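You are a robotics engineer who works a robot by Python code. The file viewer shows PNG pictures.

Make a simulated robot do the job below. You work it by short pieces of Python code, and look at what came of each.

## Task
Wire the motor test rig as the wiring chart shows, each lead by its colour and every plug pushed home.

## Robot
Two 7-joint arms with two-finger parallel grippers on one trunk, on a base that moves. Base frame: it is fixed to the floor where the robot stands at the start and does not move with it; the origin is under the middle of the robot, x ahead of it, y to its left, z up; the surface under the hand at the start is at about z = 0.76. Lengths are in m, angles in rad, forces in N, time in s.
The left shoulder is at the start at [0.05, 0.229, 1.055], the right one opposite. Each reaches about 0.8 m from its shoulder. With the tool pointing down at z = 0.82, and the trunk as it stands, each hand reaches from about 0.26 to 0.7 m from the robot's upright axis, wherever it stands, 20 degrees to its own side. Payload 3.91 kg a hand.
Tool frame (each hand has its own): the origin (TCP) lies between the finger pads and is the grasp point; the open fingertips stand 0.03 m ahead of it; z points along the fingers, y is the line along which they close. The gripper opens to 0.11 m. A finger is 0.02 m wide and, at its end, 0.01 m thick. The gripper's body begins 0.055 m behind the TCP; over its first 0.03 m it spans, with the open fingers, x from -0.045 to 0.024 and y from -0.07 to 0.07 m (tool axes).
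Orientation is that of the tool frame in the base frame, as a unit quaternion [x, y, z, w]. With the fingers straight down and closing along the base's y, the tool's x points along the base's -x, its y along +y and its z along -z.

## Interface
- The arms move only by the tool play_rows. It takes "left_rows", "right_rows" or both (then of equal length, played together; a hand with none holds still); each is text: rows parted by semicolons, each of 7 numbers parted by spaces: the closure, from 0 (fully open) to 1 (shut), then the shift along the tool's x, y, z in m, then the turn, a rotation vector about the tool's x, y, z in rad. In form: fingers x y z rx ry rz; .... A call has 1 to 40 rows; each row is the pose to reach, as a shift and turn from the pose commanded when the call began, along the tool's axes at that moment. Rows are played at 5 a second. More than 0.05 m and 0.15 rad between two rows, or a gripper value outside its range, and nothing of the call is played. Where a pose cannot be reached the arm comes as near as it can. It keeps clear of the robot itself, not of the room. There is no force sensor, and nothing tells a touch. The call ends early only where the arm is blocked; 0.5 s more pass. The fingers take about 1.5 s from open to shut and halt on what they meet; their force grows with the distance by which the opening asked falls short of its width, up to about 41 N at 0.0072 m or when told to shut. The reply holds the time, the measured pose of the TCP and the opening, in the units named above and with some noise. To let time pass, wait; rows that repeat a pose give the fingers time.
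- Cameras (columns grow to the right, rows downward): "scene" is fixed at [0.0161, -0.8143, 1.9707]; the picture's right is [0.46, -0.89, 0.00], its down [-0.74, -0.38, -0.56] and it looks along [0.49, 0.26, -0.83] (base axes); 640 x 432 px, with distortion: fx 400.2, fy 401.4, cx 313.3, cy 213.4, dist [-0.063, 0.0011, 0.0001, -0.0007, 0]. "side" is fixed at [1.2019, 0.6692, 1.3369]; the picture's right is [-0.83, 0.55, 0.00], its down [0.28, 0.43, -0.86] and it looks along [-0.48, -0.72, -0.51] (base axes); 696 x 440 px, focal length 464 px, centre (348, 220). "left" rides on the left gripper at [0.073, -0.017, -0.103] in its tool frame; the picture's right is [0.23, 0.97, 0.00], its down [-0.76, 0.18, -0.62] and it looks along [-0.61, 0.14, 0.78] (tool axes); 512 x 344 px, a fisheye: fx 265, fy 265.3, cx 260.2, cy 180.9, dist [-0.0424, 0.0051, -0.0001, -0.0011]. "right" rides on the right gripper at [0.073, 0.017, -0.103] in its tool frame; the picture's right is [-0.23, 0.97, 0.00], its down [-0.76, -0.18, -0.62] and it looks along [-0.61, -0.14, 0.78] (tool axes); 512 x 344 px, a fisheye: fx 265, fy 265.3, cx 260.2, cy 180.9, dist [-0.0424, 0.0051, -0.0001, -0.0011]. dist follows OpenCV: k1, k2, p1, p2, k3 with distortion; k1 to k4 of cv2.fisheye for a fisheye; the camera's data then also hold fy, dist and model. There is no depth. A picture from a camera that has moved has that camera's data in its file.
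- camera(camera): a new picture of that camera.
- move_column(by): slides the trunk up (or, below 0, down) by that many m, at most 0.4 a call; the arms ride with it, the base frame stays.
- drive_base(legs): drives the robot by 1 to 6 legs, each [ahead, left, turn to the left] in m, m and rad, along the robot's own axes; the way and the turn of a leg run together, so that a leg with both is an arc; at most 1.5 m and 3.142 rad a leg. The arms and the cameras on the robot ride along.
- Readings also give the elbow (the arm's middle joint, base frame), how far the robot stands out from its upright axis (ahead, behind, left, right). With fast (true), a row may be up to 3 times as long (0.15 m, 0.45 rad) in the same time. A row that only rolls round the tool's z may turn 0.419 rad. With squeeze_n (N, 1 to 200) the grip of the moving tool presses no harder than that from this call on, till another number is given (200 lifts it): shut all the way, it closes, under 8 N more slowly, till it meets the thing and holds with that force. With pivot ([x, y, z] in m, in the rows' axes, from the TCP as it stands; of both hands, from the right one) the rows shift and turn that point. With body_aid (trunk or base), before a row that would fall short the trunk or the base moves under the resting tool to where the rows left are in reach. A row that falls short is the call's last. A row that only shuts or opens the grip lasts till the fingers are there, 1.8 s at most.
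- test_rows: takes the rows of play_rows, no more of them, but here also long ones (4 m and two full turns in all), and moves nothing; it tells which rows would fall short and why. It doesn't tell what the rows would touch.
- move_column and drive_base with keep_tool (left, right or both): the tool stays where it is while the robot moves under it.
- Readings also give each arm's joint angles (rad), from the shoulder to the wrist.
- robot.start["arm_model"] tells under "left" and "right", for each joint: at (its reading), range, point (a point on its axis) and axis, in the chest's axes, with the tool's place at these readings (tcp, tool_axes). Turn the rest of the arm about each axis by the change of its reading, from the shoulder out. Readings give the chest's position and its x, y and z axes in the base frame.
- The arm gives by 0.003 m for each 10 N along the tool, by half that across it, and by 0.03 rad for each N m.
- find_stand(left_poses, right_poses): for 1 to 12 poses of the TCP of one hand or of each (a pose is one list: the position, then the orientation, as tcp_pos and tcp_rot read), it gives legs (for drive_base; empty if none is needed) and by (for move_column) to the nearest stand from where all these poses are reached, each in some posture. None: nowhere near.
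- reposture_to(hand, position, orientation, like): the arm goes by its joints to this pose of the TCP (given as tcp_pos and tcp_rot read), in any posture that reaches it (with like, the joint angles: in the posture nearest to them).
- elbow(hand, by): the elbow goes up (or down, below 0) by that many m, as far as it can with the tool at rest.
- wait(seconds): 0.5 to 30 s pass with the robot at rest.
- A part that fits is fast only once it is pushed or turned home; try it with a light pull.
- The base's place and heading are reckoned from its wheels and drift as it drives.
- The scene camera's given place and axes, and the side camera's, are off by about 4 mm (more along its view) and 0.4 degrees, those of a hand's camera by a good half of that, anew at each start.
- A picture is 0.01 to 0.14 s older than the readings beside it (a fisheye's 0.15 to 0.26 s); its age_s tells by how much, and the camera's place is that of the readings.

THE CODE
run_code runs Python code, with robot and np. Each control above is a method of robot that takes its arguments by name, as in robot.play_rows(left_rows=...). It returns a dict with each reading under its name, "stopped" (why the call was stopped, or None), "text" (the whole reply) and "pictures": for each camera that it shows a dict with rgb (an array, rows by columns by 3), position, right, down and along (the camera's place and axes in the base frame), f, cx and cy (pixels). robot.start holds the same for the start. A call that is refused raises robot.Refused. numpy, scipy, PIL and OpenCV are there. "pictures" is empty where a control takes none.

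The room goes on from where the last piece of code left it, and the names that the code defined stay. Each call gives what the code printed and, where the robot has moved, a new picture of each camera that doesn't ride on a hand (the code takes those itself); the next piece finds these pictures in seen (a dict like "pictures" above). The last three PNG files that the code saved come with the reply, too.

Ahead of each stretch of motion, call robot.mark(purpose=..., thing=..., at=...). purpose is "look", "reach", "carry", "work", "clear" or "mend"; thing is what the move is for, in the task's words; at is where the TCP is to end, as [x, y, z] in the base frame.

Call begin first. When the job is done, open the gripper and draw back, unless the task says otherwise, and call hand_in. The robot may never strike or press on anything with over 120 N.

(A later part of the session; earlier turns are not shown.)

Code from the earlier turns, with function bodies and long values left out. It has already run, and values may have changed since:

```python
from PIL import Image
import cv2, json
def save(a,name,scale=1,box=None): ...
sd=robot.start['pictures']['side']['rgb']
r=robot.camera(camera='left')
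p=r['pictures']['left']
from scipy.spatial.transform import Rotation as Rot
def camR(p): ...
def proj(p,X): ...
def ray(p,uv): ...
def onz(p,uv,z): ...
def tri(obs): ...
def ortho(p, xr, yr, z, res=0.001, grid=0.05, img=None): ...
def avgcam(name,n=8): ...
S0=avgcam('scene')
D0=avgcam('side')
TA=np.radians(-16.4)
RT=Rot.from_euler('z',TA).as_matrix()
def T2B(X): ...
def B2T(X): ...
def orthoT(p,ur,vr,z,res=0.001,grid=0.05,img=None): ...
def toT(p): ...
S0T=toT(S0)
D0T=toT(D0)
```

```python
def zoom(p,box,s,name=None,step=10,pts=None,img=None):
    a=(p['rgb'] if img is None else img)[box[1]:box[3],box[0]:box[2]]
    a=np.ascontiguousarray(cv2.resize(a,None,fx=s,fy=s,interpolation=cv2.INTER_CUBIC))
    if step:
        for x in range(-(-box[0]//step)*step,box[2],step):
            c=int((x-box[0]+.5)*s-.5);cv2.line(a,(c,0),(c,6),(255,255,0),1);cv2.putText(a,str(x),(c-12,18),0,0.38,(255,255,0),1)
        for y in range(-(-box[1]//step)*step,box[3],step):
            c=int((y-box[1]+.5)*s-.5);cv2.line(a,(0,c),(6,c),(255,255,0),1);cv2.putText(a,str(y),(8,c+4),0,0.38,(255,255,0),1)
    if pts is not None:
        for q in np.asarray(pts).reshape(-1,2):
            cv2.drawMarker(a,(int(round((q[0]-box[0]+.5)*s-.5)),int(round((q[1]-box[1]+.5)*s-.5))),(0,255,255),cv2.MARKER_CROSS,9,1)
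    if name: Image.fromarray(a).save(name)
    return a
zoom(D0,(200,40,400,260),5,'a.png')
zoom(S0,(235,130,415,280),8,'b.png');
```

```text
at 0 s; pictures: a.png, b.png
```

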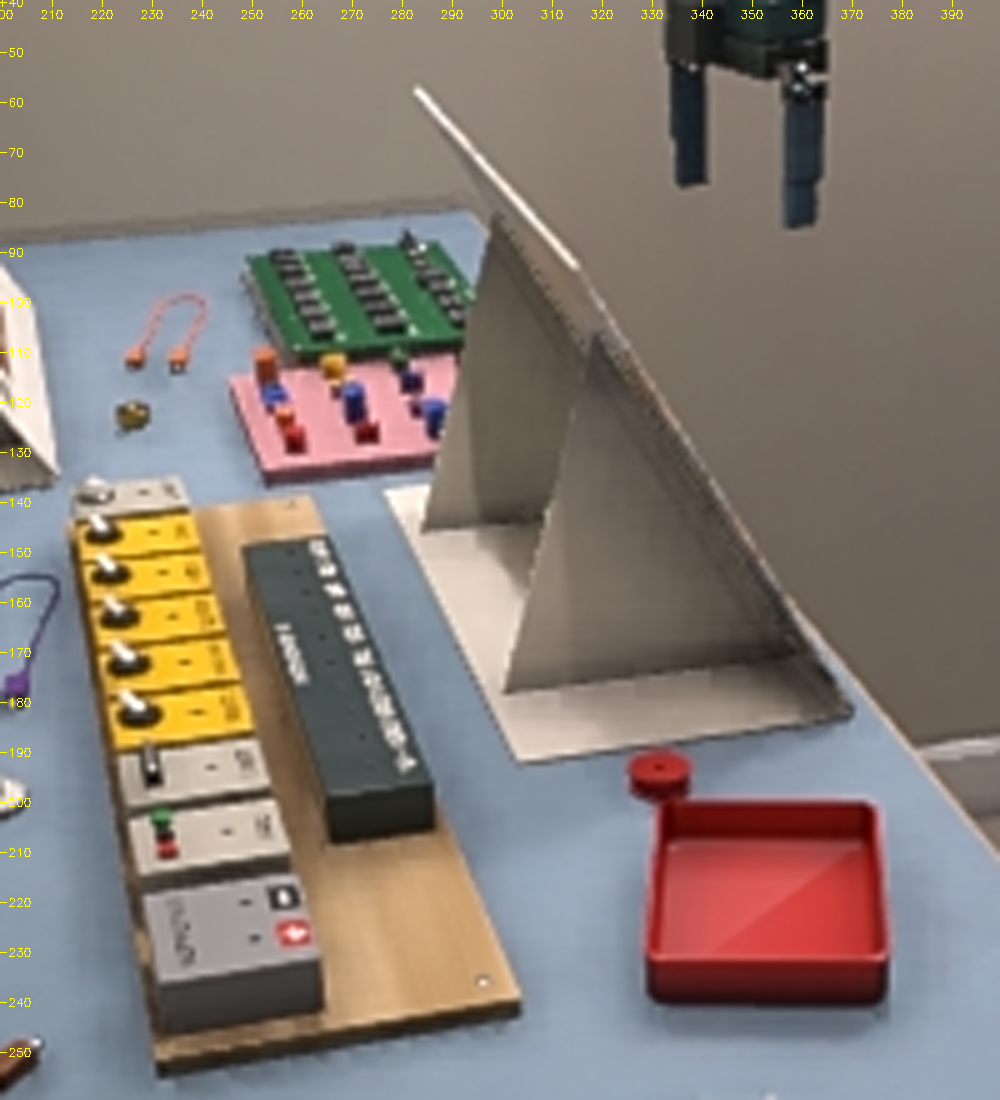

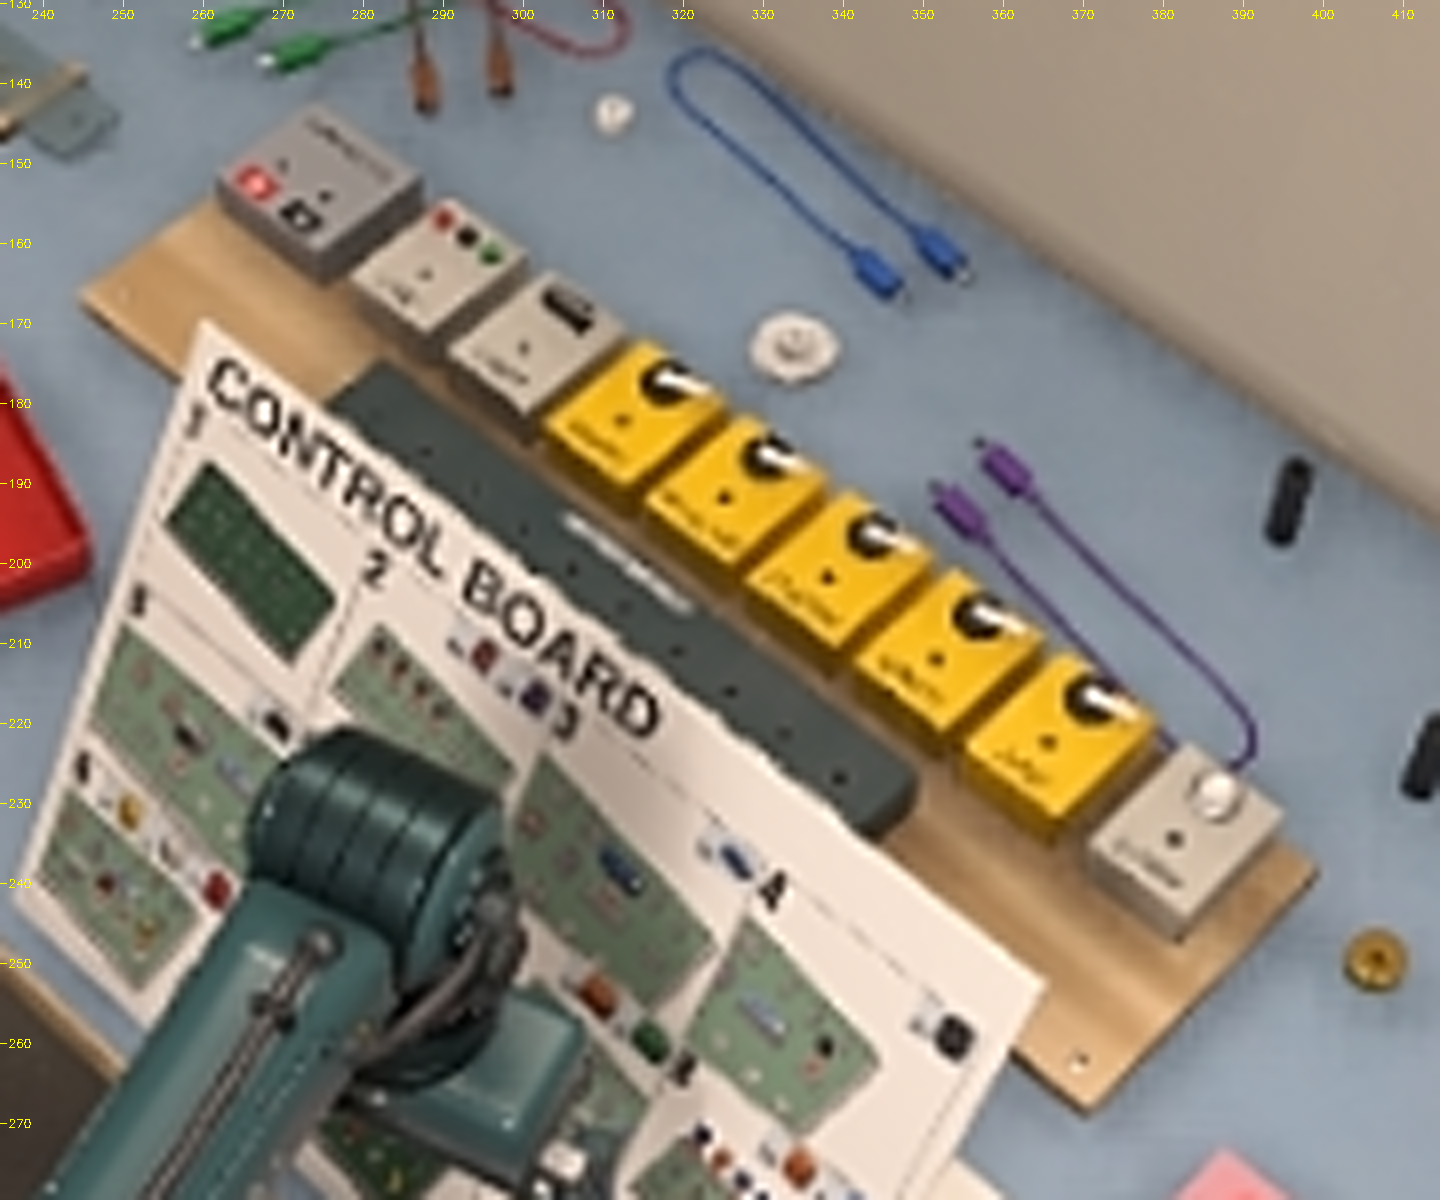

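```python
def zs(x,y): return np.array([235+(x+.5)/8-.5,130+(y+.5)/8-.5])
def zd(x,y): return np.array([200+(x+.5)/5-.5,40+(y+.5)/5-.5])
pairs={'signTL':((203,318),(578,268)),'signTR':((1045,988),(416,88)),'signBL':((14,900),(853,712)),
'sup+':((283,164),(255,938)),'sup-':((324,196),(246,902)),'pad':((426,273),(228,832)),'limit':((523,348),(211,767)),
'y1':((622,421),(197,712)),'y2':((724,497),(185,662)),'y3':((828,577),(173,617)),'y4':((935,658),(163,572)),'y5':((1047,741),(153,532)),'lamp':((1174,839),(143,492)),
'screwL':((125,295),(483,981)),'screwR':((1079,1061),(292,504)),'d0':((378,415),(369,766)),'d9':((839,778),(291,553)),'boardFL':((79,292),(521,1002))}
for k,(a,b) in pairs.items():
    X,e=tri([(S0T,zs(*a)),(D0T,zd(*b))]);print(k,X.round(4),e)
```

```text
signTL [ 0.7071 -0.1106  1.0281] [array([ 0.35, -0.2 ]), array([0.49, 0.14])]
signTR [ 0.7077 -0.5292  1.0305] [array([ 0.94, -0.73]), array([0.97, 0.4 ])]
signBL [ 0.5589 -0.1111  0.7688] [array([ 0.47, -0.18]), array([0.58, 0.06])]
sup+ [0.91   0.0924 0.8043] [array([ 0.36, -0.24]), array([0.76, 0.21])]
sup- [0.9097 0.0619 0.805 ] [array([ 0.47, -0.32]), array([0.98, 0.28])]
pad [ 0.9101 -0.0085  0.8038] [array([ 0.42, -0.3 ]), array([0.82, 0.25])]
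limit [ 0.9098 -0.0754  0.8049] [array([ 0.63, -0.48]), array([1.18, 0.38])]
y1 [ 0.9102 -0.1395  0.8054] [array([ 0.62, -0.48]), array([1.1 , 0.37])]
y2 [ 0.9103 -0.2034  0.8057] [array([ 0.58, -0.46]), array([0.98, 0.35])]
y3 [ 0.9104 -0.2671  0.8053] [array([ 0.67, -0.55]), array([1.08, 0.4 ])]
y4 [ 0.9098 -0.3308  0.807 ] [array([ 0.74, -0.62]), array([1.14, 0.44])]
y5 [ 0.91   -0.3942  0.8079] [array([ 0.75, -0.63]), array([1.09, 0.44])]
lamp [ 0.9098 -0.4647  0.8079] [array([ 0.85, -0.73]), array([1.18, 0.49])]
screwL [0.8144 0.1079 0.7736] [array([ 0.19, -0.09]), array([0.33, 0.07])]
screwR [ 0.8146 -0.4949  0.7783] [array([ 0.86, -0.66]), array([1.06, 0.38])]
d0 [ 0.8348 -0.0549  0.8044] [array([ 0.59, -0.38]), array([1.01, 0.27])]
d9 [ 0.8341 -0.3412  0.8061] [array([ 0.66, -0.5 ]), array([0.93, 0.32])]
boardFL [0.8011 0.1271 0.7717] [array([ 0.23, -0.11]), array([0.41, 0.08])]
at 0 s; pictures: none, as the robot has not moved
```

```python
import time, os
print(os.cpu_count())
AM=robot.start['arm_model']
def rodr(ax,t):
    x,y,z=ax;c=np.cos(t);s=np.sin(t);C=1-c
    return np.array([[c+x*x*C,x*y*C-z*s,x*z*C+y*s],[y*x*C+z*s,c+y*y*C,y*z*C-x*s],[z*x*C-y*s,z*y*C+x*s,c+z*z*C]])
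MOD={}
for h in AM:
    m=AM[h];ax=np.array(m['axis']);ax/=np.linalg.norm(ax,axis=1)[:,None]
    MOD[h]=dict(at=np.array(m['at']),rng=np.array(m['range']),pt=np.array(m['point']),ax=ax,tcp=np.array(m['tcp']),R=Rot.from_matrix(np.array(m['tool_axes']).T).as_matrix())
def fk(h,q):
    m=MOD[h];R=np.eye(3);t=np.zeros(3);P=[];A=[]
    for i in range(7):
        p=R@m['pt'][i]+t;a=R@m['ax'][i];P.append(p);A.append(a)
        Ri=rodr(a,q[i]-m['at'][i]);R=Ri@R;t=Ri@(t-p)+p
    return R@m['tcp']+t,R@m['R'],np.array(P),np.array(A)
for h in MOD:
    p,R,P,A=fk(h,np.zeros(7));print(h,p.round(3),'\n',R.round(2),'\n',np.c_[P,A].round(3))
zoom(D0,(320,0,696,400),3,'a.png',20)
zoom(S0,(0,80,330,432),3.5,'b.png',20);
```

```text
2
left [ 0.05   0.229 -0.8  ] 
 [[-1.  0. -0.]
 [ 0.  1. -0.]
 [ 0. -0. -1.]] 
 [[ 0.05   0.165  0.     0.    -1.     0.   ]
 [ 0.05   0.229  0.     1.     0.    -0.   ]
 [ 0.05   0.229 -0.093  0.     0.     1.   ]
 [ 0.07   0.229 -0.31  -0.    -1.    -0.   ]
 [ 0.05   0.229 -0.406  0.    -0.     1.   ]
 [ 0.05   0.229 -0.61  -0.    -1.    -0.   ]
 [ 0.05   0.229 -0.665  0.     0.     1.   ]]
right [ 0.05  -0.229 -0.8  ] 
 [[-1. -0.  0.]
 [-0.  1. -0.]
 [-0. -0. -1.]] 
 [[ 0.05  -0.165  0.     0.    -1.     0.   ]
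 [ 0.05  -0.229  0.    -1.     0.    -0.   ]
 [ 0.05  -0.229 -0.093 -0.     0.    -1.   ]
 [ 0.07  -0.229 -0.31   0.    -1.    -0.   ]
 [ 0.05  -0.229 -0.406  0.     0.    -1.   ]
 [ 0.05  -0.229 -0.61   0.    -1.     0.   ]
 [ 0.05  -0.229 -0.665  0.    -0.    -1.   ]]
at 0 s; pictures: a.png, b.png
```

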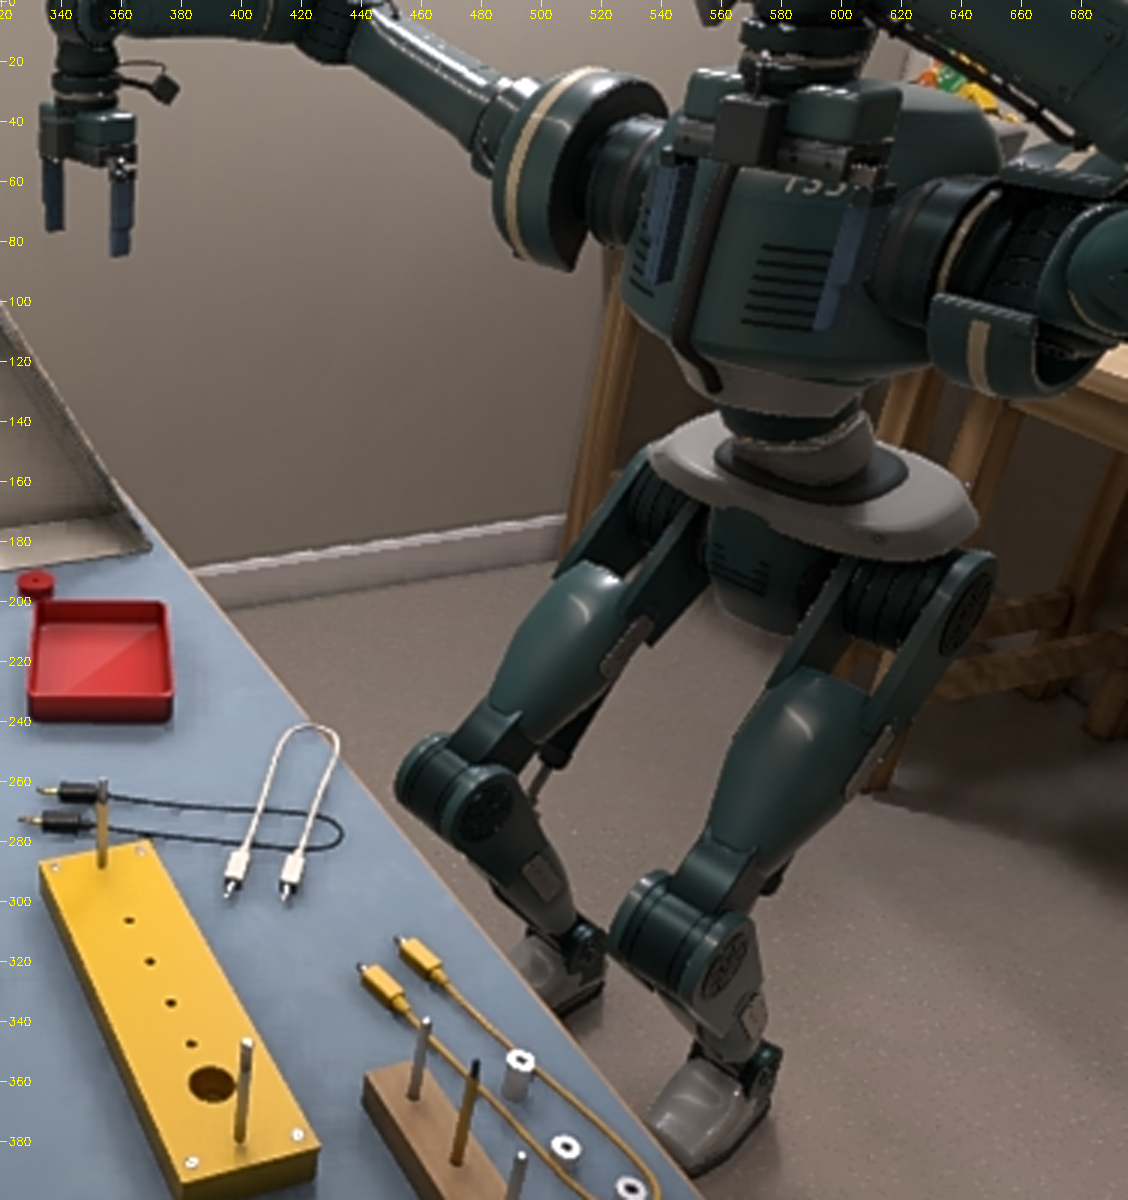

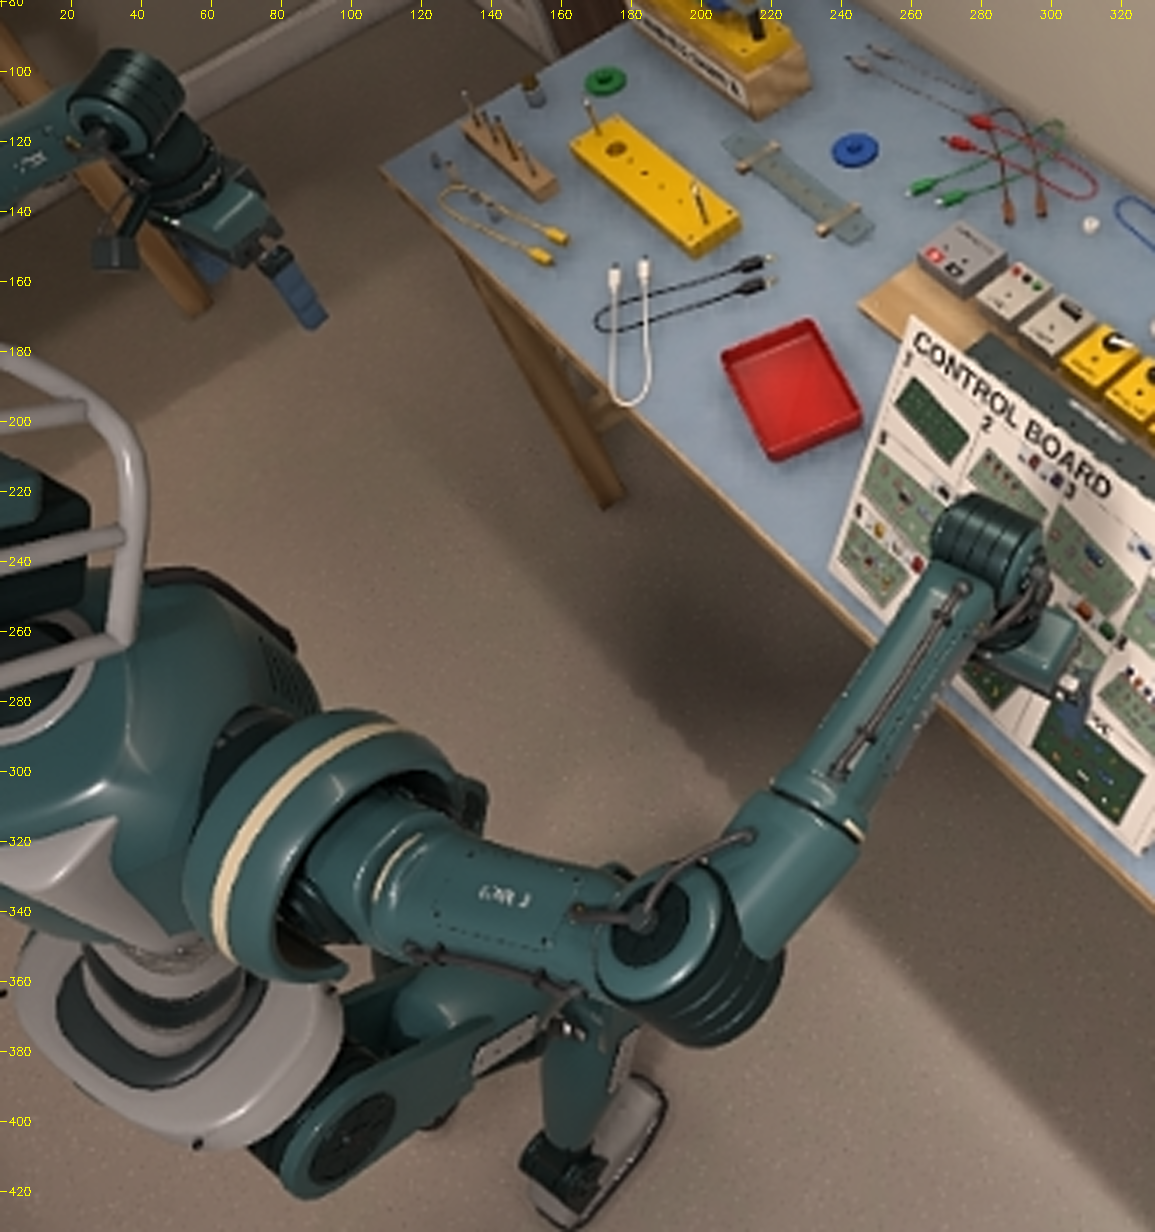

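```python
open('lib1.py','w').write('''
import numpy as np
from scipy.spatial.transform import Rotation as Rot
def _R(ax,t):
    t=np.asarray(t,float);c=np.cos(t);s=np.sin(t);M=np.zeros(t.shape+(3,3))
    i,j,k={'x':(0,1,2),'y':(1,2,0),'z':(2,0,1)}[ax]
    M[...,i,i]=1;M[...,j,j]=c;M[...,k,k]=c;M[...,j,k]=-s;M[...,k,j]=s
    return M
Rx=lambda t:_R('x',t)
Ry=lambda t:_R('y',t)
Rz=lambda t:_R('z',t)
R0=np.diag([-1.,1,-1])
SG={'left':1,'right':-1}
QR=np.array([[-1.15192, 2.96706], [-0.40143, 2.56563], [-2.56563, 2.56563], [0.03491, 2.51327], [-2.86234, 2.86234], [-2.00713, 2.00713], [-3.00197, 3.00197]])
UA=np.array([.02,0,-.31]);FA=np.array([-.02,0,-.30])
def afk(h,q):
    s=SG[h];q=np.asarray(q);S=np.array([.05,s*.229,0])
    Ru=Ry(-q[...,0])@Rx(s*q[...,1])@Rz(s*q[...,2]);E=S+Ru@UA
    Rf=Ru@Ry(-q[...,3]);W=E+Rf@FA
    Rt=Rf@Rz(s*q[...,4])@Ry(-s*q[...,5])@Rz(s*q[...,6])@R0
    return W+Rt[...,2]*.19,Rt,E,W
def aik(h,p,R,n=72):
    # chest frame; returns all solutions (N,7), margins
    s=SG[h];S=np.array([.05,s*.229,0]);W=p-R[:,2]*.19;d=W-S;L=np.linalg.norm(d)
    a=np.linalg.norm(UA);b=np.linalg.norm(FA)
    c=(L*L-a*a-b*b)/(2*a*b)
    if abs(c)>1: return np.zeros((0,7)),np.zeros(0)
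    q4=np.arccos(c)+np.arctan2(.02,.31)+np.arctan2(.02,.30)
    w=UA+Ry(-q4)@FA;w/=np.linalg.norm(w);d=d/L
    ax=np.cross(w,d);sn=np.linalg.norm(ax);Ra=Rot.from_rotvec(ax/sn*np.arctan2(sn,w@d)).as_matrix()
    ps=np.linspace(-np.pi,np.pi,n,endpoint=False)
    Ru=Rot.from_rotvec(ps[:,None]*d).as_matrix()@Ra
    out=[]
    wrap=lambda x:(x+np.pi)%(2*np.pi)-np.pi
    # Ru=Ry(A)Rx(B)Rz(C)
    B=np.arcsin(np.clip(-Ru[:,1,2],-1,1));A=np.arctan2(Ru[:,0,2],Ru[:,2,2]);C=np.arctan2(Ru[:,1,0],Ru[:,1,1])
    M=np.transpose(Ru@Ry(-q4),(0,2,1))@R@R0
    b6=np.arccos(np.clip(M[:,2,2],-1,1));a5=np.arctan2(M[:,1,2],M[:,0,2]);c7=np.arctan2(M[:,2,1],-M[:,2,0])
    for (A_,B_,C_) in((A,B,C),(A+np.pi,np.pi-B,C+np.pi)):
        for (a_,b_,c_) in((a5,b6,c7),(a5+np.pi,-b6,c7+np.pi)):
            out.append(wrap(np.stack([-A_,s*B_,s*C_,np.full(n,q4),s*a_,-s*b_,s*c_],1)))
    Q=np.concatenate(out)
    mg=np.minimum(Q-QR[:,0],QR[:,1]-Q).min(1)
    return Q[mg>0],mg[mg>0]
''')
exec(open('lib1.py').read())
for h in('left','right'):
    q=np.array(robot.start[h+'_joint angles']);p,R,E,W=afk(h,q);print(p+robot.start['chest position'],Rot.from_matrix(R).as_quat().round(3),E+robot.start['chest position'])
    Q,m=aik(h,p,R,360);print(len(Q),Q[np.argmin(np.abs(Q-q).sum(1))].round(3),q)
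# noise
ps=[robot.camera(camera='left') for i in range(4)]
for r in ps: print(r['taken'],r['pictures']['left']['position'],r['pictures']['left']['along'])
print(ps[0]['text'])
print('table leg foot',onz(S0T,(174,224),0), 'wall base?')
# knee, pelvis front, chest front from side camera with y known
def ony(p,uv,y):
    d=ray(p,uv);return p['position']+d*(y-p['position'][1])/d[1]
for n,uv,y in[('Lknee outer ctr',(561,320),0.17),('Rknee inner ctr',(481,269),-0.05),('Lhip outer ctr',(641,206),0.2),('chest front',(549,108),0.0),('pelvis front',(562,170),0.0),('Lthigh front',(570,237),0.11)]:
    print(n,ony(D0,uv,y).round(3))
print('Rhip',onz(S0,(100.5,404),0.68))
```

```text
[0.37743999 0.1745269  1.10704962] [-0.     1.     0.001 -0.   ] [0.26924793 0.41966851 1.16134758]
216 [ 2.012  0.728 -1.316  1.794 -1.087  2.005 -1.923] [ 2.004  0.726 -1.306  1.794 -1.091  2.011 -1.92 ]
[ 0.38003108 -0.53961938  1.37583035] [ 0.001 -0.041 -0.019  0.999] [ 0.09648114 -0.51523823  1.1668216 ]
505 [-0.233  1.959  0.243  1.45   1.948 -1.615 -0.017] [-0.236  1.955  0.251  1.45   1.943 -1.611 -0.019]
 [0.3058 0.1592 1.2105] [ 0.6067  0.1432 -0.7819]
 [0.3058 0.1592 1.2105] [ 0.6067  0.1432 -0.7819]
 [0.3058 0.1592 1.2105] [ 0.6067  0.1432 -0.7819]
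 [0.3058 0.1592 1.2105] [ 0.6067  0.1432 -0.7819]
taken
table leg foot [0.58116432 0.67374541 0.        ] wall base?
Lknee outer ctr [0.125 0.17  0.397]
Rknee inner ctr [ 0.24  -0.05   0.492]
Lhip outer ctr [-0.05   0.2    0.736]
chest front [0.155 0.    0.986]
pelvis front [0.024 0.    0.784]
Lthigh front [0.091 0.11  0.64 ]
Rhip [-0.12435202 -0.16404657  0.68      ]
at 0 s; pictures: none, as the robot has not moved
```

```python
src=open('lib1.py').read().replace('Ry(-s*q[...,5])','Ry(-q[...,5])').replace('s*a_,-s*b_,s*c_','s*a_,-b_,s*c_');open('lib1.py','w').write(src);exec(src)
for h in('left','right'):
    q=np.array(robot.start[h+'_joint angles']);p,R,E,W=afk(h,q);print(p+robot.start['chest position'],Rot.from_matrix(R).as_quat().round(3))
    Q,m=aik(h,p,R,360);print(len(Q),Q[np.argmin(np.abs(Q-q).sum(1))].round(3),q)
print(robot.test_rows(right_rows='0 0 0 -0.05 0 0 0; 0 -0.1 0 -0.1 0 0 0'))
robot.mark(purpose='reach',thing='motor test rig',at=[0.396,-0.539,1.217])
ST=robot.move_column(by=0.22)
print(ST['text'])
```

```text
[0.37743999 0.1745269  1.10704962] [-0.     1.     0.001 -0.   ]
216 [ 2.012  0.728 -1.316  1.794 -1.087  2.005 -1.923] [ 2.004  0.726 -1.306  1.794 -1.091  2.011 -1.92 ]
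[ 0.39573018 -0.53940518  0.99646216] [0.    1.    0.001 0.001]
348 [-0.233  1.959  0.243  1.45   1.948 -1.607 -0.021] [-0.236  1.955  0.251  1.45   1.943 -1.611 -0.019]
{'stopped': None, 'text': 'every row is in reach', 'every row is in reach': '', 'pictures': {}}
clock: 3.2
left_tcp_pos: [0.3786, 0.1742, 1.3272]
left_tcp_rot: [-0.001, 1.0, 0.0, 0.0]
left_opening: 0.1099
left_joint angles: [2.004, 0.726, -1.302, 1.791, -1.091, 2.012, -1.918]
left_elbow: [0.271, 0.4202, 1.3819]
right_tcp_pos: [0.3958, -0.5388, 1.2153]
right_tcp_rot: [0.0, 1.0, 0.0, 0.0]
right_opening: 0.1099
right_joint angles: [-0.236, 1.955, 0.255, 1.449, 1.943, -1.616, -0.019]
right_elbow: [0.0952, -0.5144, 1.3852]
trunk travel left (down, up): [-0.495, 0.008]
robot x, y, heading: [-0.0032, -0.0012, -0.002]
stands out: [0.441, 0.295, 0.488, 0.609]
chest position: [-0.0002, -0.0006, 1.2738]
chest axes: [[1.0, 0.0, 0.0], [0.0, 1.0, 0.0], [0.0, 0.0, 1.0]]
at 3 s; pictures: scene, side
```

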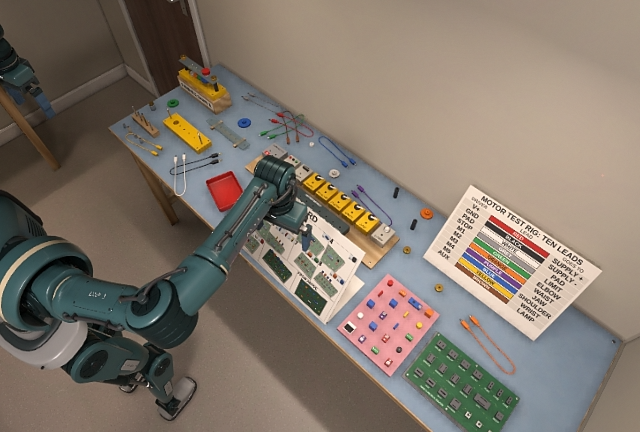

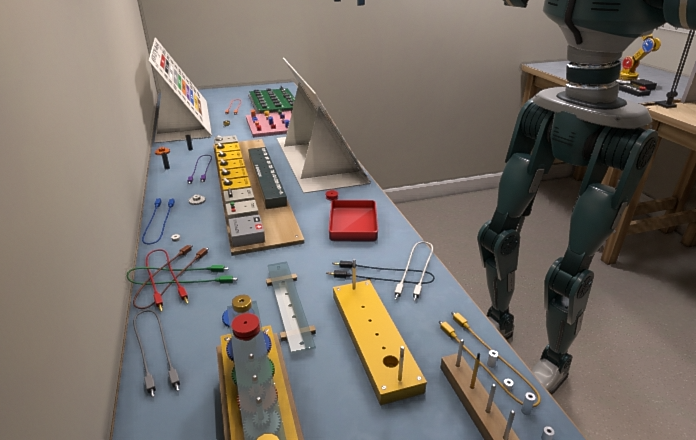

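```python
S1=avgcam('scene');D1=avgcam('side')
a=zoom(D1,(450,0,696,400),3,None,20)
# overlay lines x=const on planes y=+0.1 / -0.1
def dline(a,p,box,s,X,col):
    uv=proj(p,np.array(X));uv=((uv-np.array(box[:2])+.5)*s-.5)
    cv2.polylines(a,[np.round(uv).astype(np.int32)],False,col,1)
for y in(0.1,-0.1):
    for x,col in((0.0,(255,0,0)),(0.1,(0,255,0))):
        dline(a,D1,(450,0),3,[[x,y,z] for z in np.linspace(0.3,1.0,20)],col)
    for z in(0.76,0.6): dline(a,D1,(450,0),3,[[x,y,z] for x in np.linspace(-0.1,0.2,20)],(255,255,0))
Image.fromarray(a).save('a.png')
a=zoom(S1,(0,200,230,432),4.5,None,20)
for y in(-0.1,-0.2):
    for x,col in((0.0,(255,0,0)),(0.1,(0,255,0))):
        dline(a,S1,(0,200),4.5,[[x,y,z] for z in np.linspace(0.3,1.0,20)],col)
    for z in(0.76,0.6): dline(a,S1,(0,200),4.5,[[x,y,z] for x in np.linspace(-0.1,0.2,20)],(255,255,0))
Image.fromarray(a).save('b.png')
L1=avgcam('left',4);R1=avgcam('right',4)
Image.fromarray(np.vstack([zoom(L1,(0,0,512,260),2.5,None,50),zoom(R1,(0,0,512,260),2.5,None,50)])).save('c.png')
```

```text
at 3 s; pictures: a.png, b.png, c.png
```

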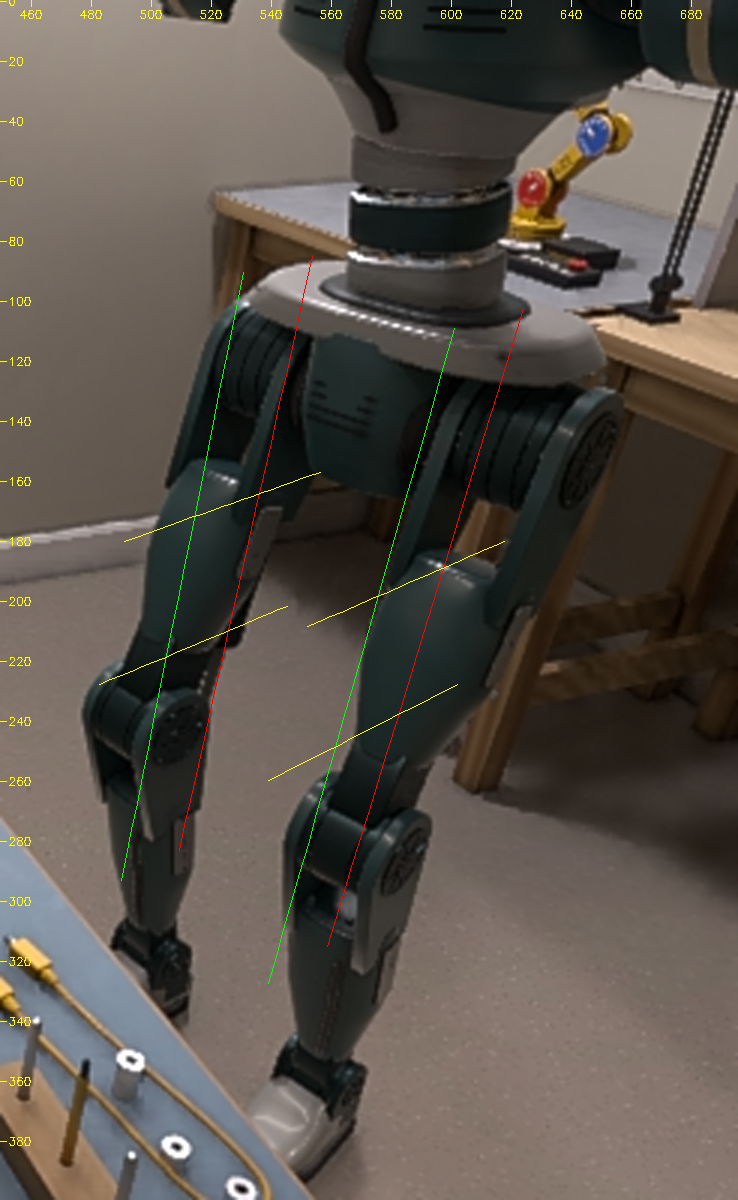

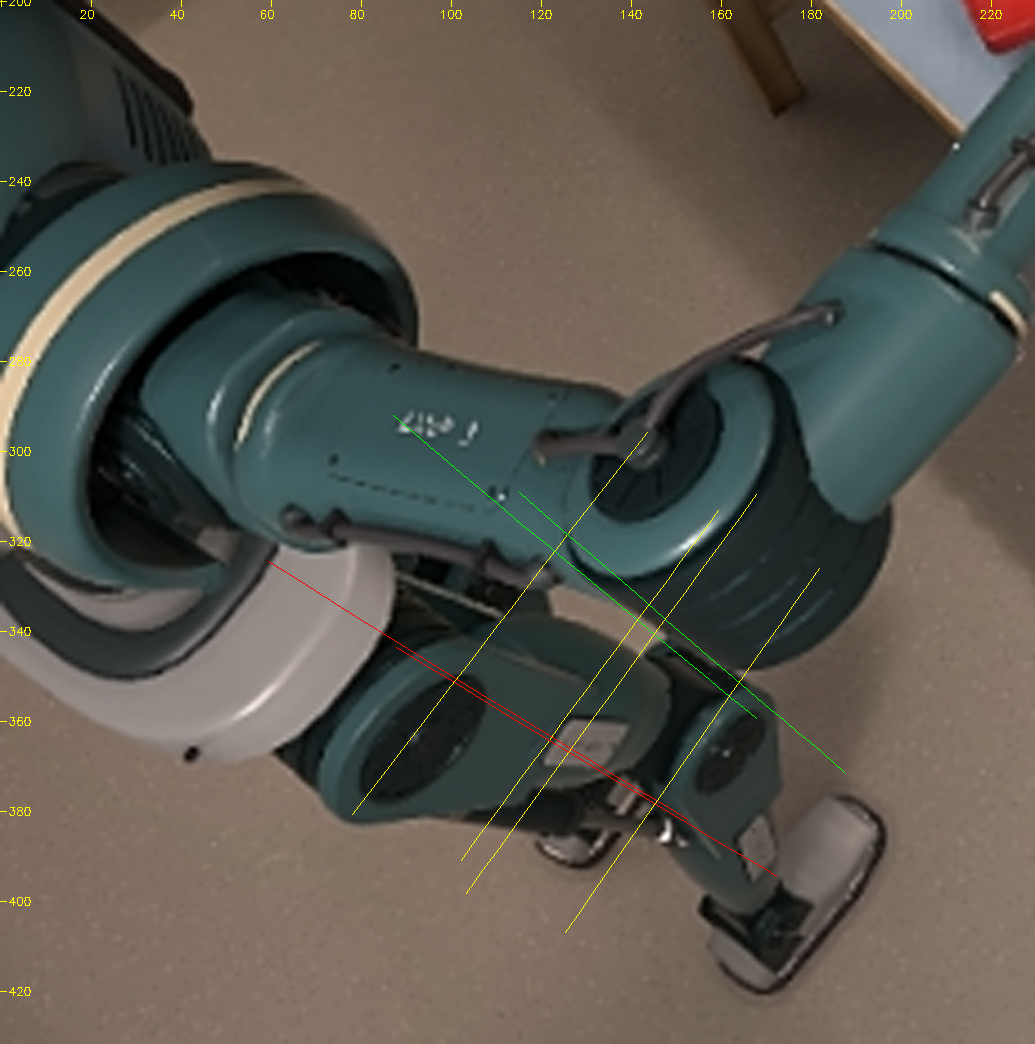

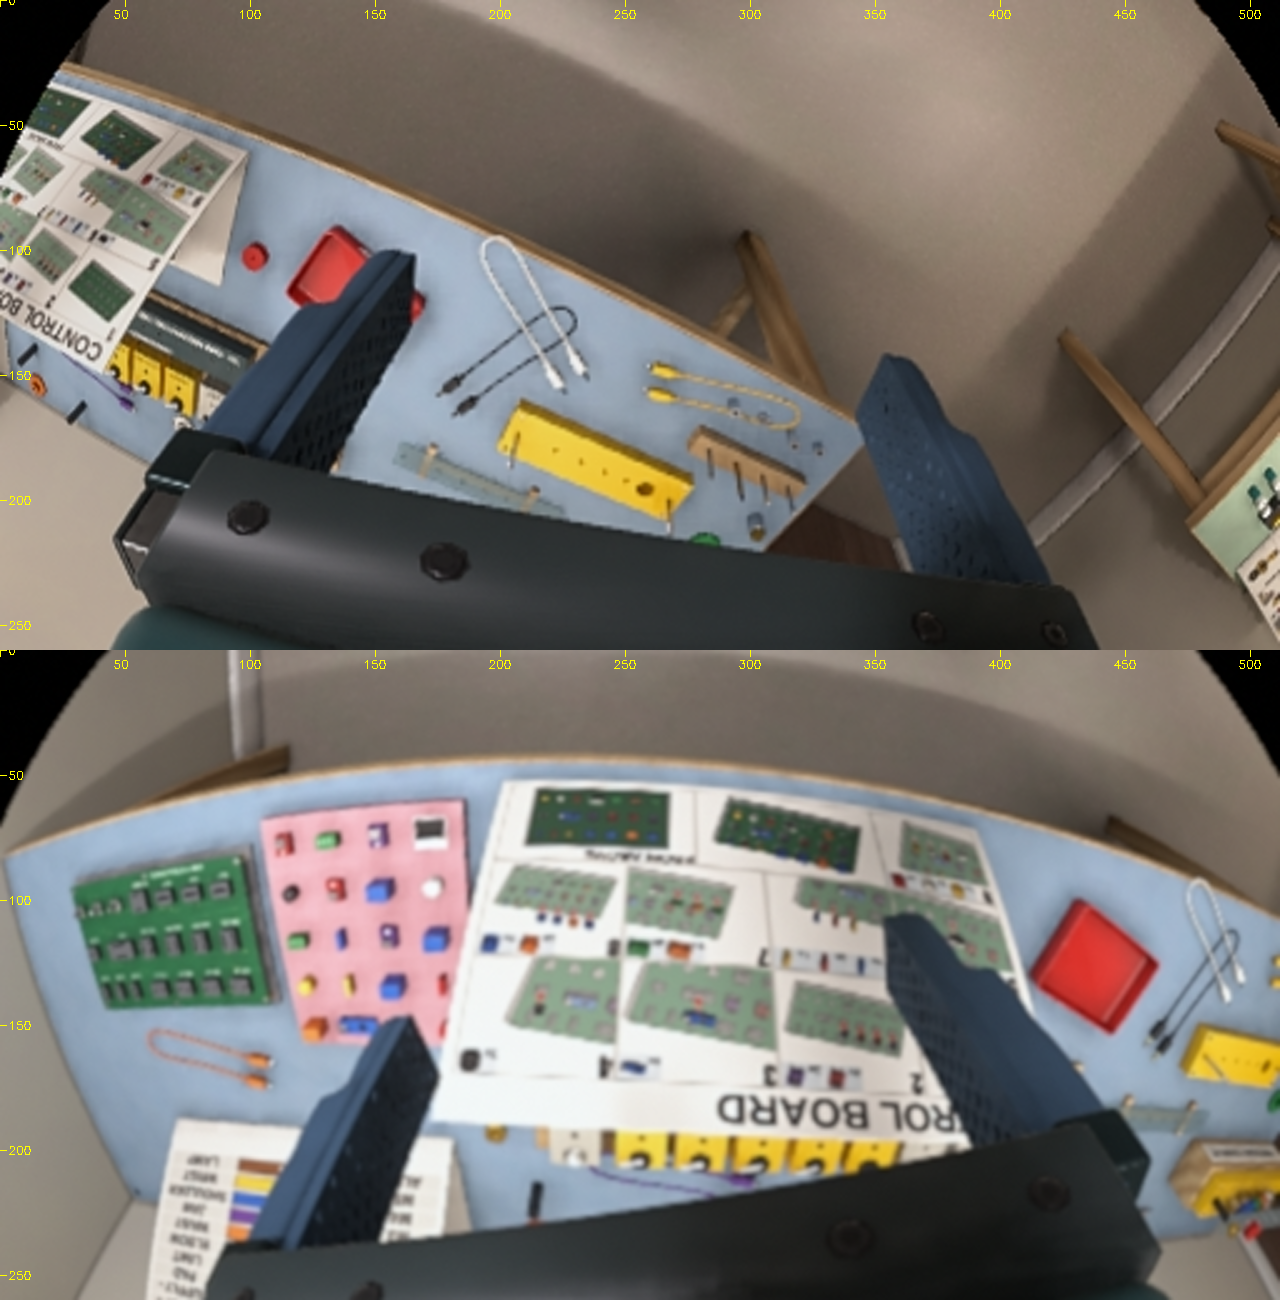

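```python
open('lib2.py','w').write('''
def sd_box(P,lo,hi):
    lo=np.asarray(lo);hi=np.asarray(hi);q=np.abs(P-(lo+hi)/2)-(hi-lo)/2
    return np.linalg.norm(np.maximum(q,0),axis=-1)+np.minimum(q.max(-1),0)
def sd_prism(P,poly,v0,v1):
    X=P[...,[0,2]];poly=np.asarray(poly);d=np.full(P.shape[:-1],9.);ins=np.ones(P.shape[:-1],bool)
    for i in range(len(poly)):
        a=poly[i];b=poly[(i+1)%len(poly)];e=b-a;w=X-a;t=np.clip(w@e/(e@e),0,1)
        d=np.minimum(d,np.linalg.norm(w-t[...,None]*e,axis=-1));ins&=(e[0]*w[...,1]-e[1]*w[...,0])>0
    d=np.where(ins,-d,d);dv=np.abs(P[...,1]-(v0+v1)/2)-(v1-v0)/2
    return np.hypot(np.maximum(d,0),np.maximum(dv,0))+np.minimum(np.maximum(d,dv),0)
ENV={'table':([.54,-1.25,.70],[1.16,.75,.76]),'wall':([1.175,-2,0],[1.5,2,2.5]),
'board':([.80,-.507,.7],[.965,.127,.773]),'driver':([.805,-.362,.7],[.866,-.035,.804]),'mods':([.88,-.495,.7],[.957,.115,.804]),'knobs':([.925,-.48,.7],[.957,.02,.825]),
'tray':([.595,-.0,.7],[.745,.175,.797]),'example':([.91,.44,.7],[1.015,.74,.90]),'ybase':([.712,.315,.7],[.792,.58,.787]),'post1':([.745,.332,.7],[.76,.35,.85]),'post2':([.745,.55,.7],[.76,.57,.85]),
'plate':([.84,.19,.7],[.905,.45,.777]),'rack':([.63,.525,.7],[.675,.72,.84]),'spacers':([.575,.54,.7],[.61,.70,.795]),'bluegear':([.93,.29,.7],[.99,.35,.778]),
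'wgear':([1.005,-.175,.7],[1.047,-.13,.78]),'wsmall':([1.065,.005,.7],[1.09,.03,.772]),'pil1':([1.095,-.405,.7],[1.115,-.382,.815]),'pil2':([1.025,-.525,.7],[1.045,-.503,.815]),'ogear':([1.09,-.55,.7],[1.14,-.495,.78]),
'pink':([.575,-.765,.7],[.83,-.55,.805]),'pcb':([.6,-1.11,.7],[.78,-.79,.80])}
PRI={'sign':([(.553,.76),(.752,.76),(.712,1.034),(.702,1.034)],-.532,-.108),'chart':([(.955,.76),(1.16,.76),(1.11,1.03),(1.09,1.03)],-1.06,-.61)}
def envd(P,skip=()):
    D=[];N=[]
    for k,(lo,hi) in ENV.items():
        if k not in skip: D.append(sd_box(P,lo,hi));N.append(k)
    for k,a in PRI.items():
        if k not in skip: D.append(sd_prism(P,*a));N.append(k)
    return np.stack(D,-1),N
def handpts(h,op=0.03,fingers=True):
    s=SG[h];L=[]
    for y in np.linspace(-.062,.062,7):
        for x in(-.017,.016):
            for z in(-.063,-.10): L.append([x,y,z,.008])
    for y in(-.015,.015):
        for z in(-.063,-.085,-.11): L.append([-.037,y,z,.008])
    for z in(-.12,-.15): L.append([0,0,z,.042])
    L.append([.082,-s*.019,-.114,.028]);L.append([.06,-s*.012,-.135,.015])
    if fingers:
        for y in(-1,1):
            for z in(-.04,-.02,0): L.append([0,y*(op/2+.008),z,.011])
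    return np.array(L)
def armpts(h,q):
    p,R,E,W=afk(h,q);S=np.array([.05,SG[h]*.229,0])
    t1=np.linspace(.3,1,5);t2=np.linspace(.15,1,8)
    P=np.concatenate([S+(E-S)[...,None,:]*t1[:,None],E[...,None,:]+(W-E)[...,None,:]*t2[:,None]],-2)
    r=np.array([.06,.06,.06,.06,.075,.055,.05,.045,.04,.04,.04,.04,.053])
    return P,r
def stanceM(st):
    return Rz(st[2]),np.array([st[0],st[1],st[3]])
def toolR(zdir,xdir):
    z=np.asarray(zdir,float);z=z/np.linalg.norm(z);x=np.asarray(xdir,float);x=x-z*(x@z);x/=np.linalg.norm(x)
    return np.stack([x,np.cross(z,x),z],1)
UZ=np.array([0,0,1.])
def hd(deg): return np.array([np.cos(np.radians(deg)),np.sin(np.radians(deg)),0])
def pickR(adeg,alpha):
    a=hd(adeg);al=np.radians(alpha);return toolR(-UZ*np.cos(al)+a*np.sin(al),a*np.cos(al)+UZ*np.sin(al))
def insR(leandeg,alpha):
    d=hd(leandeg);al=np.radians(alpha);return toolR(-UZ*np.sin(al)-d*np.cos(al),-UZ*np.cos(al)+d*np.sin(al))
def handclear(h,p,R,op=.03,skip=()):
    H=handpts(h,op);P=p+H[:,:3]@R.T;D,N=envd(P,skip);D=D-H[:,3:4];i=np.unravel_index(D.argmin(),D.shape)
    return D.min(),N[i[1]],H[i[0]].round(3)
def sols(h,p,R,st,n=72):
    Rs,ts=stanceM(st);Q,m=aik(h,Rs.T@(p-ts),Rs.T@R,n)
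    if len(Q)==0: return Q,m,m
    P,r=armpts(h,Q);Pw=P@Rs.T+ts;D,N=envd(Pw);c=(D.min(-1)-r).min(-1)
    body=(sd_box(P[:,3:],[-.25,-.15,-.3],[.155,.15,.45])-r[3:]).min(-1)
    return Q,m,np.minimum(c,body+.02)
def best(h,p,R,st,like=None,w=0.0):
    Q,m,c=sols(h,p,R,st)
    if len(Q)==0: return None
    sc=np.minimum(m,.5)/.5+np.minimum(c,.06)/.06*1.5-(c<0.01)*5
    if like is not None: sc=sc-w*np.linalg.norm(Q-like,axis=1)
    i=sc.argmax();return Q[i],m[i],c[i]
''')
exec(open('lib2.py').read())
np.set_printoptions(precision=4,suppress=True,linewidth=160)
CH=1.274
for h,ld in(('left',90),('right',-90)):
  for sock in([.8345,-.119],[.91,-.0085],[.91,-.2],[.8345,-.34]):
    R=insR(ld,55);p=np.array(sock+[.815])-R[:,2]*.022
    st=(0.40,sock[1]-SG[h]*0.08,0,CH)
    Q,m,c=sols(h,p,R,st,36)
    print(h,sock,handclear(h,p,R,.014))
    if sock[1] in(-.119,-.2):
      for q,mm,cc in zip(Q,m,c):
        if cc>0.015 and mm>0.12: print('   ',q.round(2),round(mm,2),round(cc,3),afk(h,q)[2].round(2))
```

```text
left [0.8345, -0.119] (np.float64(0.01802134497435771), 'driver', array([ 0.   , -0.015,  0.   ,  0.011]))
    [ 0.22  0.07 -0.16  1.47  0.7  -1.57 -1.38] 0.44 0.042 [ 0.14  0.25 -0.3 ]
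    [ 0.25  0.18 -0.3   1.47  0.83 -1.49 -1.3 ] 0.52 0.074 [ 0.14  0.28 -0.29]
    [ 0.29  0.29 -0.44  1.47  0.95 -1.39 -1.22] 0.61 0.104 [ 0.15  0.31 -0.28]
    [ 0.35  0.39 -0.59  1.47  1.06 -1.29 -1.15] 0.71 0.106 [ 0.17  0.34 -0.27]
    [ 0.43  0.48 -0.76  1.47  1.17 -1.19 -1.1 ] 0.82 0.106 [ 0.18  0.36 -0.25]
    [ 0.53  0.55 -0.94  1.47  1.28 -1.08 -1.05] 0.93 0.106 [ 0.2   0.38 -0.23]
    [ 0.65  0.61 -1.13  1.47  1.39 -0.96 -1.02] 1.01 0.106 [ 0.22  0.39 -0.21]
    [ 0.78  0.65 -1.34  1.47  1.51 -0.84 -1.  ] 1.04 0.106 [ 0.24  0.4  -0.18]
    [ 0.93  0.66 -1.56  1.47  1.63 -0.72 -1.  ] 1.0 0.106 [ 0.26  0.4  -0.15]
    [ 1.07  0.65 -1.78  1.47  1.78 -0.61 -1.03] 0.78 0.106 [ 0.27  0.4  -0.13]
    [ 1.21  0.62 -1.99  1.47  1.97 -0.49 -1.1 ] 0.57 0.106 [ 0.29  0.39 -0.1 ]
    [ 1.33  0.56 -2.19  1.47  2.22 -0.39 -1.24] 0.37 0.106 [ 0.31  0.38 -0.08]
    [ 1.43  0.48 -2.37  1.47  2.59 -0.31 -1.5 ] 0.19 0.106 [ 0.33  0.36 -0.05]
    [ 0.22  0.07 -0.16  1.47 -2.44  1.57  1.76] 0.42 0.042 [ 0.14  0.25 -0.3 ]
    [ 0.25  0.18 -0.3   1.47 -2.31  1.49  1.85] 0.52 0.074 [ 0.14  0.28 -0.29]
    [ 0.29  0.29 -0.44  1.47 -2.19  1.39  1.92] 0.61 0.104 [ 0.15  0.31 -0.28]
    [ 0.35  0.39 -0.59  1.47 -2.08  1.29  1.99] 0.71 0.106 [ 0.17  0.34 -0.27]
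    [ 0.43  0.48 -0.76  1.47 -1.97  1.19  2.04] 0.82 0.106 [ 0.18  0.36 -0.25]
    [ 0.53  0.55 -0.94  1.47 -1.86  1.08  2.09] 0.92 0.106 [ 0.2   0.38 -0.23]
    [ 0.65  0.61 -1.13  1.47 -1.75  0.96  2.12] 0.88 0.106 [ 0.22  0.39 -0.21]
    [ 0.78  0.65 -1.34  1.47 -1.63  0.84  2.14] 0.86 0.106 [ 0.24  0.4  -0.18]
    [ 0.93  0.66 -1.56  1.47 -1.51  0.72  2.14] 0.86 0.106 [ 0.26  0.4  -0.15]
    [ 1.07  0.65 -1.78  1.47 -1.36  0.61  2.11] 0.78 0.106 [ 0.27  0.4  -0.13]
    [ 1.21  0.62 -1.99  1.47 -1.17  0.49  2.04] 0.57 0.106 [ 0.29  0.39 -0.1 ]
    [ 1.33  0.56 -2.19  1.47 -0.92  0.39  1.9 ] 0.37 0.106 [ 0.31  0.38 -0.08]
    [ 1.43  0.48 -2.37  1.47 -0.55  0.31  1.65] 0.19 0.106 [ 0.33  0.36 -0.05]
left [0.91, -0.0085] (np.float64(-0.002978655025642197), 'knobs', array([0.   , 0.015, 0.   , 0.011]))
left [0.91, -0.2] (np.float64(-0.002978655025642197), 'knobs', array([0.   , 0.015, 0.   , 0.011]))
    [ 0.51  0.13 -0.32  1.09  0.86 -1.43 -1.4 ] 0.53 0.023 [ 0.22  0.26 -0.26]
    [ 0.54  0.21 -0.47  1.09  1.   -1.36 -1.35] 0.61 0.037 [ 0.22  0.28 -0.25]
    [ 0.59  0.28 -0.63  1.09  1.13 -1.28 -1.3 ] 0.69 0.051 [ 0.23  0.3  -0.24]
    [ 0.65  0.35 -0.8   1.09  1.27 -1.19 -1.26] 0.75 0.063 [ 0.24  0.32 -0.23]
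    [ 0.73  0.41 -0.98  1.09  1.41 -1.1  -1.24] 0.81 0.074 [ 0.25  0.34 -0.21]
    [ 0.81  0.45 -1.17  1.09  1.55 -1.01 -1.23] 0.85 0.083 [ 0.26  0.35 -0.19]
    [ 0.91  0.48 -1.36  1.09  1.71 -0.92 -1.24] 0.88 0.091 [ 0.28  0.35 -0.17]
    [ 1.01  0.49 -1.56  1.09  1.87 -0.83 -1.26] 0.89 0.099 [ 0.29  0.36 -0.15]
    [ 1.11  0.48 -1.75  1.09  2.05 -0.74 -1.31] 0.81 0.105 [ 0.3   0.35 -0.13]
    [ 1.2   0.45 -1.95  1.09  2.26 -0.67 -1.39] 0.6 0.11 [ 0.32  0.35 -0.11]
    [ 1.29  0.41 -2.13  1.09  2.5  -0.6  -1.51] 0.36 0.111 [ 0.33  0.34 -0.09]
    [ 0.51  0.13 -0.32  1.09 -2.28  1.43  1.74] 0.53 0.023 [ 0.22  0.26 -0.26]
    [ 0.54  0.21 -0.47  1.09 -2.14  1.36  1.8 ] 0.61 0.037 [ 0.22  0.28 -0.25]
    [ 0.59  0.28 -0.63  1.09 -2.01  1.28  1.84] 0.69 0.051 [ 0.23  0.3  -0.24]
    [ 0.65  0.35 -0.8   1.09 -1.87  1.19  1.88] 0.75 0.063 [ 0.24  0.32 -0.23]
    [ 0.73  0.41 -0.98  1.09 -1.73  1.1   1.9 ] 0.81 0.074 [ 0.25  0.34 -0.21]
    [ 0.81  0.45 -1.17  1.09 -1.59  1.01  1.91] 0.85 0.083 [ 0.26  0.35 -0.19]
    [ 0.91  0.48 -1.36  1.09 -1.44  0.92  1.9 ] 0.88 0.091 [ 0.28  0.35 -0.17]
    [ 1.01  0.49 -1.56  1.09 -1.27  0.83  1.88] 0.89 0.099 [ 0.29  0.36 -0.15]
    [ 1.11  0.48 -1.75  1.09 -1.09  0.74  1.83] 0.81 0.105 [ 0.3   0.35 -0.13]
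    [ 1.2   0.45 -1.95  1.09 -0.88  0.67  1.75] 0.62 0.11 [ 0.32  0.35 -0.11]
    [ 1.29  0.41 -2.13  1.09 -0.64  0.6   1.64] 0.43 0.111 [ 0.33  0.34 -0.09]
    [ 1.37  0.36 -2.31  1.09 -0.37  0.56  1.49] 0.25 0.111 [ 0.34  0.32 -0.07]
left [0.8345, -0.34] (np.float64(0.01802134497435771), 'driver', array([ 0.   , -0.015,  0.   ,  0.011]))
right [0.8345, -0.119] (np.float64(0.01802134497435771), 'driver', array([ 0.   , -0.015,  0.   ,  0.011]))
    [ 1.43  0.48 -2.37  1.47  2.59 -0.31 -1.5 ] 0.19 0.052 [ 0.33 -0.36 -0.05]
    [ 1.33  0.56 -2.19  1.47  2.22 -0.39 -1.24] 0.37 0.043 [ 0.31 -0.38 -0.08]
    [ 1.21  0.62 -1.99  1.47  1.97 -0.49 -1.1 ] 0.57 0.03 [ 0.29 -0.39 -0.1 ]
    [ 1.43  0.48 -2.37  1.47 -0.55  0.31  1.65] 0.19 0.052 [ 0.33 -0.36 -0.05]
    [ 1.33  0.56 -2.19  1.47 -0.92  0.39  1.9 ] 0.37 0.043 [ 0.31 -0.38 -0.08]
    [ 1.21  0.62 -1.99  1.47 -1.17  0.49  2.04] 0.57 0.03 [ 0.29 -0.39 -0.1 ]
right [0.91, -0.0085] (np.float64(-0.002978655025642197), 'knobs', array([ 0.   , -0.015,  0.   ,  0.011]))
right [0.91, -0.2] (np.float64(-0.002978655025642197), 'knobs', array([ 0.   , -0.015,  0.   ,  0.011]))
    [ 1.29  0.41 -2.13  1.09  2.5  -0.6  -1.51] 0.36 0.066 [ 0.33 -0.34 -0.09]
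    [ 1.2   0.45 -1.95  1.09  2.26 -0.67 -1.39] 0.6 0.05 [ 0.32 -0.35 -0.11]
    [ 1.11  0.48 -1.75  1.09  2.05 -0.74 -1.31] 0.81 0.033 [ 0.3  -0.35 -0.13]
    [ 1.37  0.36 -2.31  1.09 -0.37  0.56  1.49] 0.25 0.08 [ 0.34 -0.32 -0.07]
    [ 1.29  0.41 -2.13  1.09 -0.64  0.6   1.64] 0.43 0.066 [ 0.33 -0.34 -0.09]
    [ 1.2   0.45 -1.95  1.09 -0.88  0.67  1.75] 0.62 0.05 [ 0.32 -0.35 -0.11]
    [ 1.11  0.48 -1.75  1.09 -1.09  0.74  1.83] 0.81 0.033 [ 0.3  -0.35 -0.13]
right [0.8345, -0.34] (np.float64(0.01802134497435771), 'driver', array([ 0.   , -0.015,  0.   ,  0.011]))
at 3 s; pictures: none, as the robot has not moved
```

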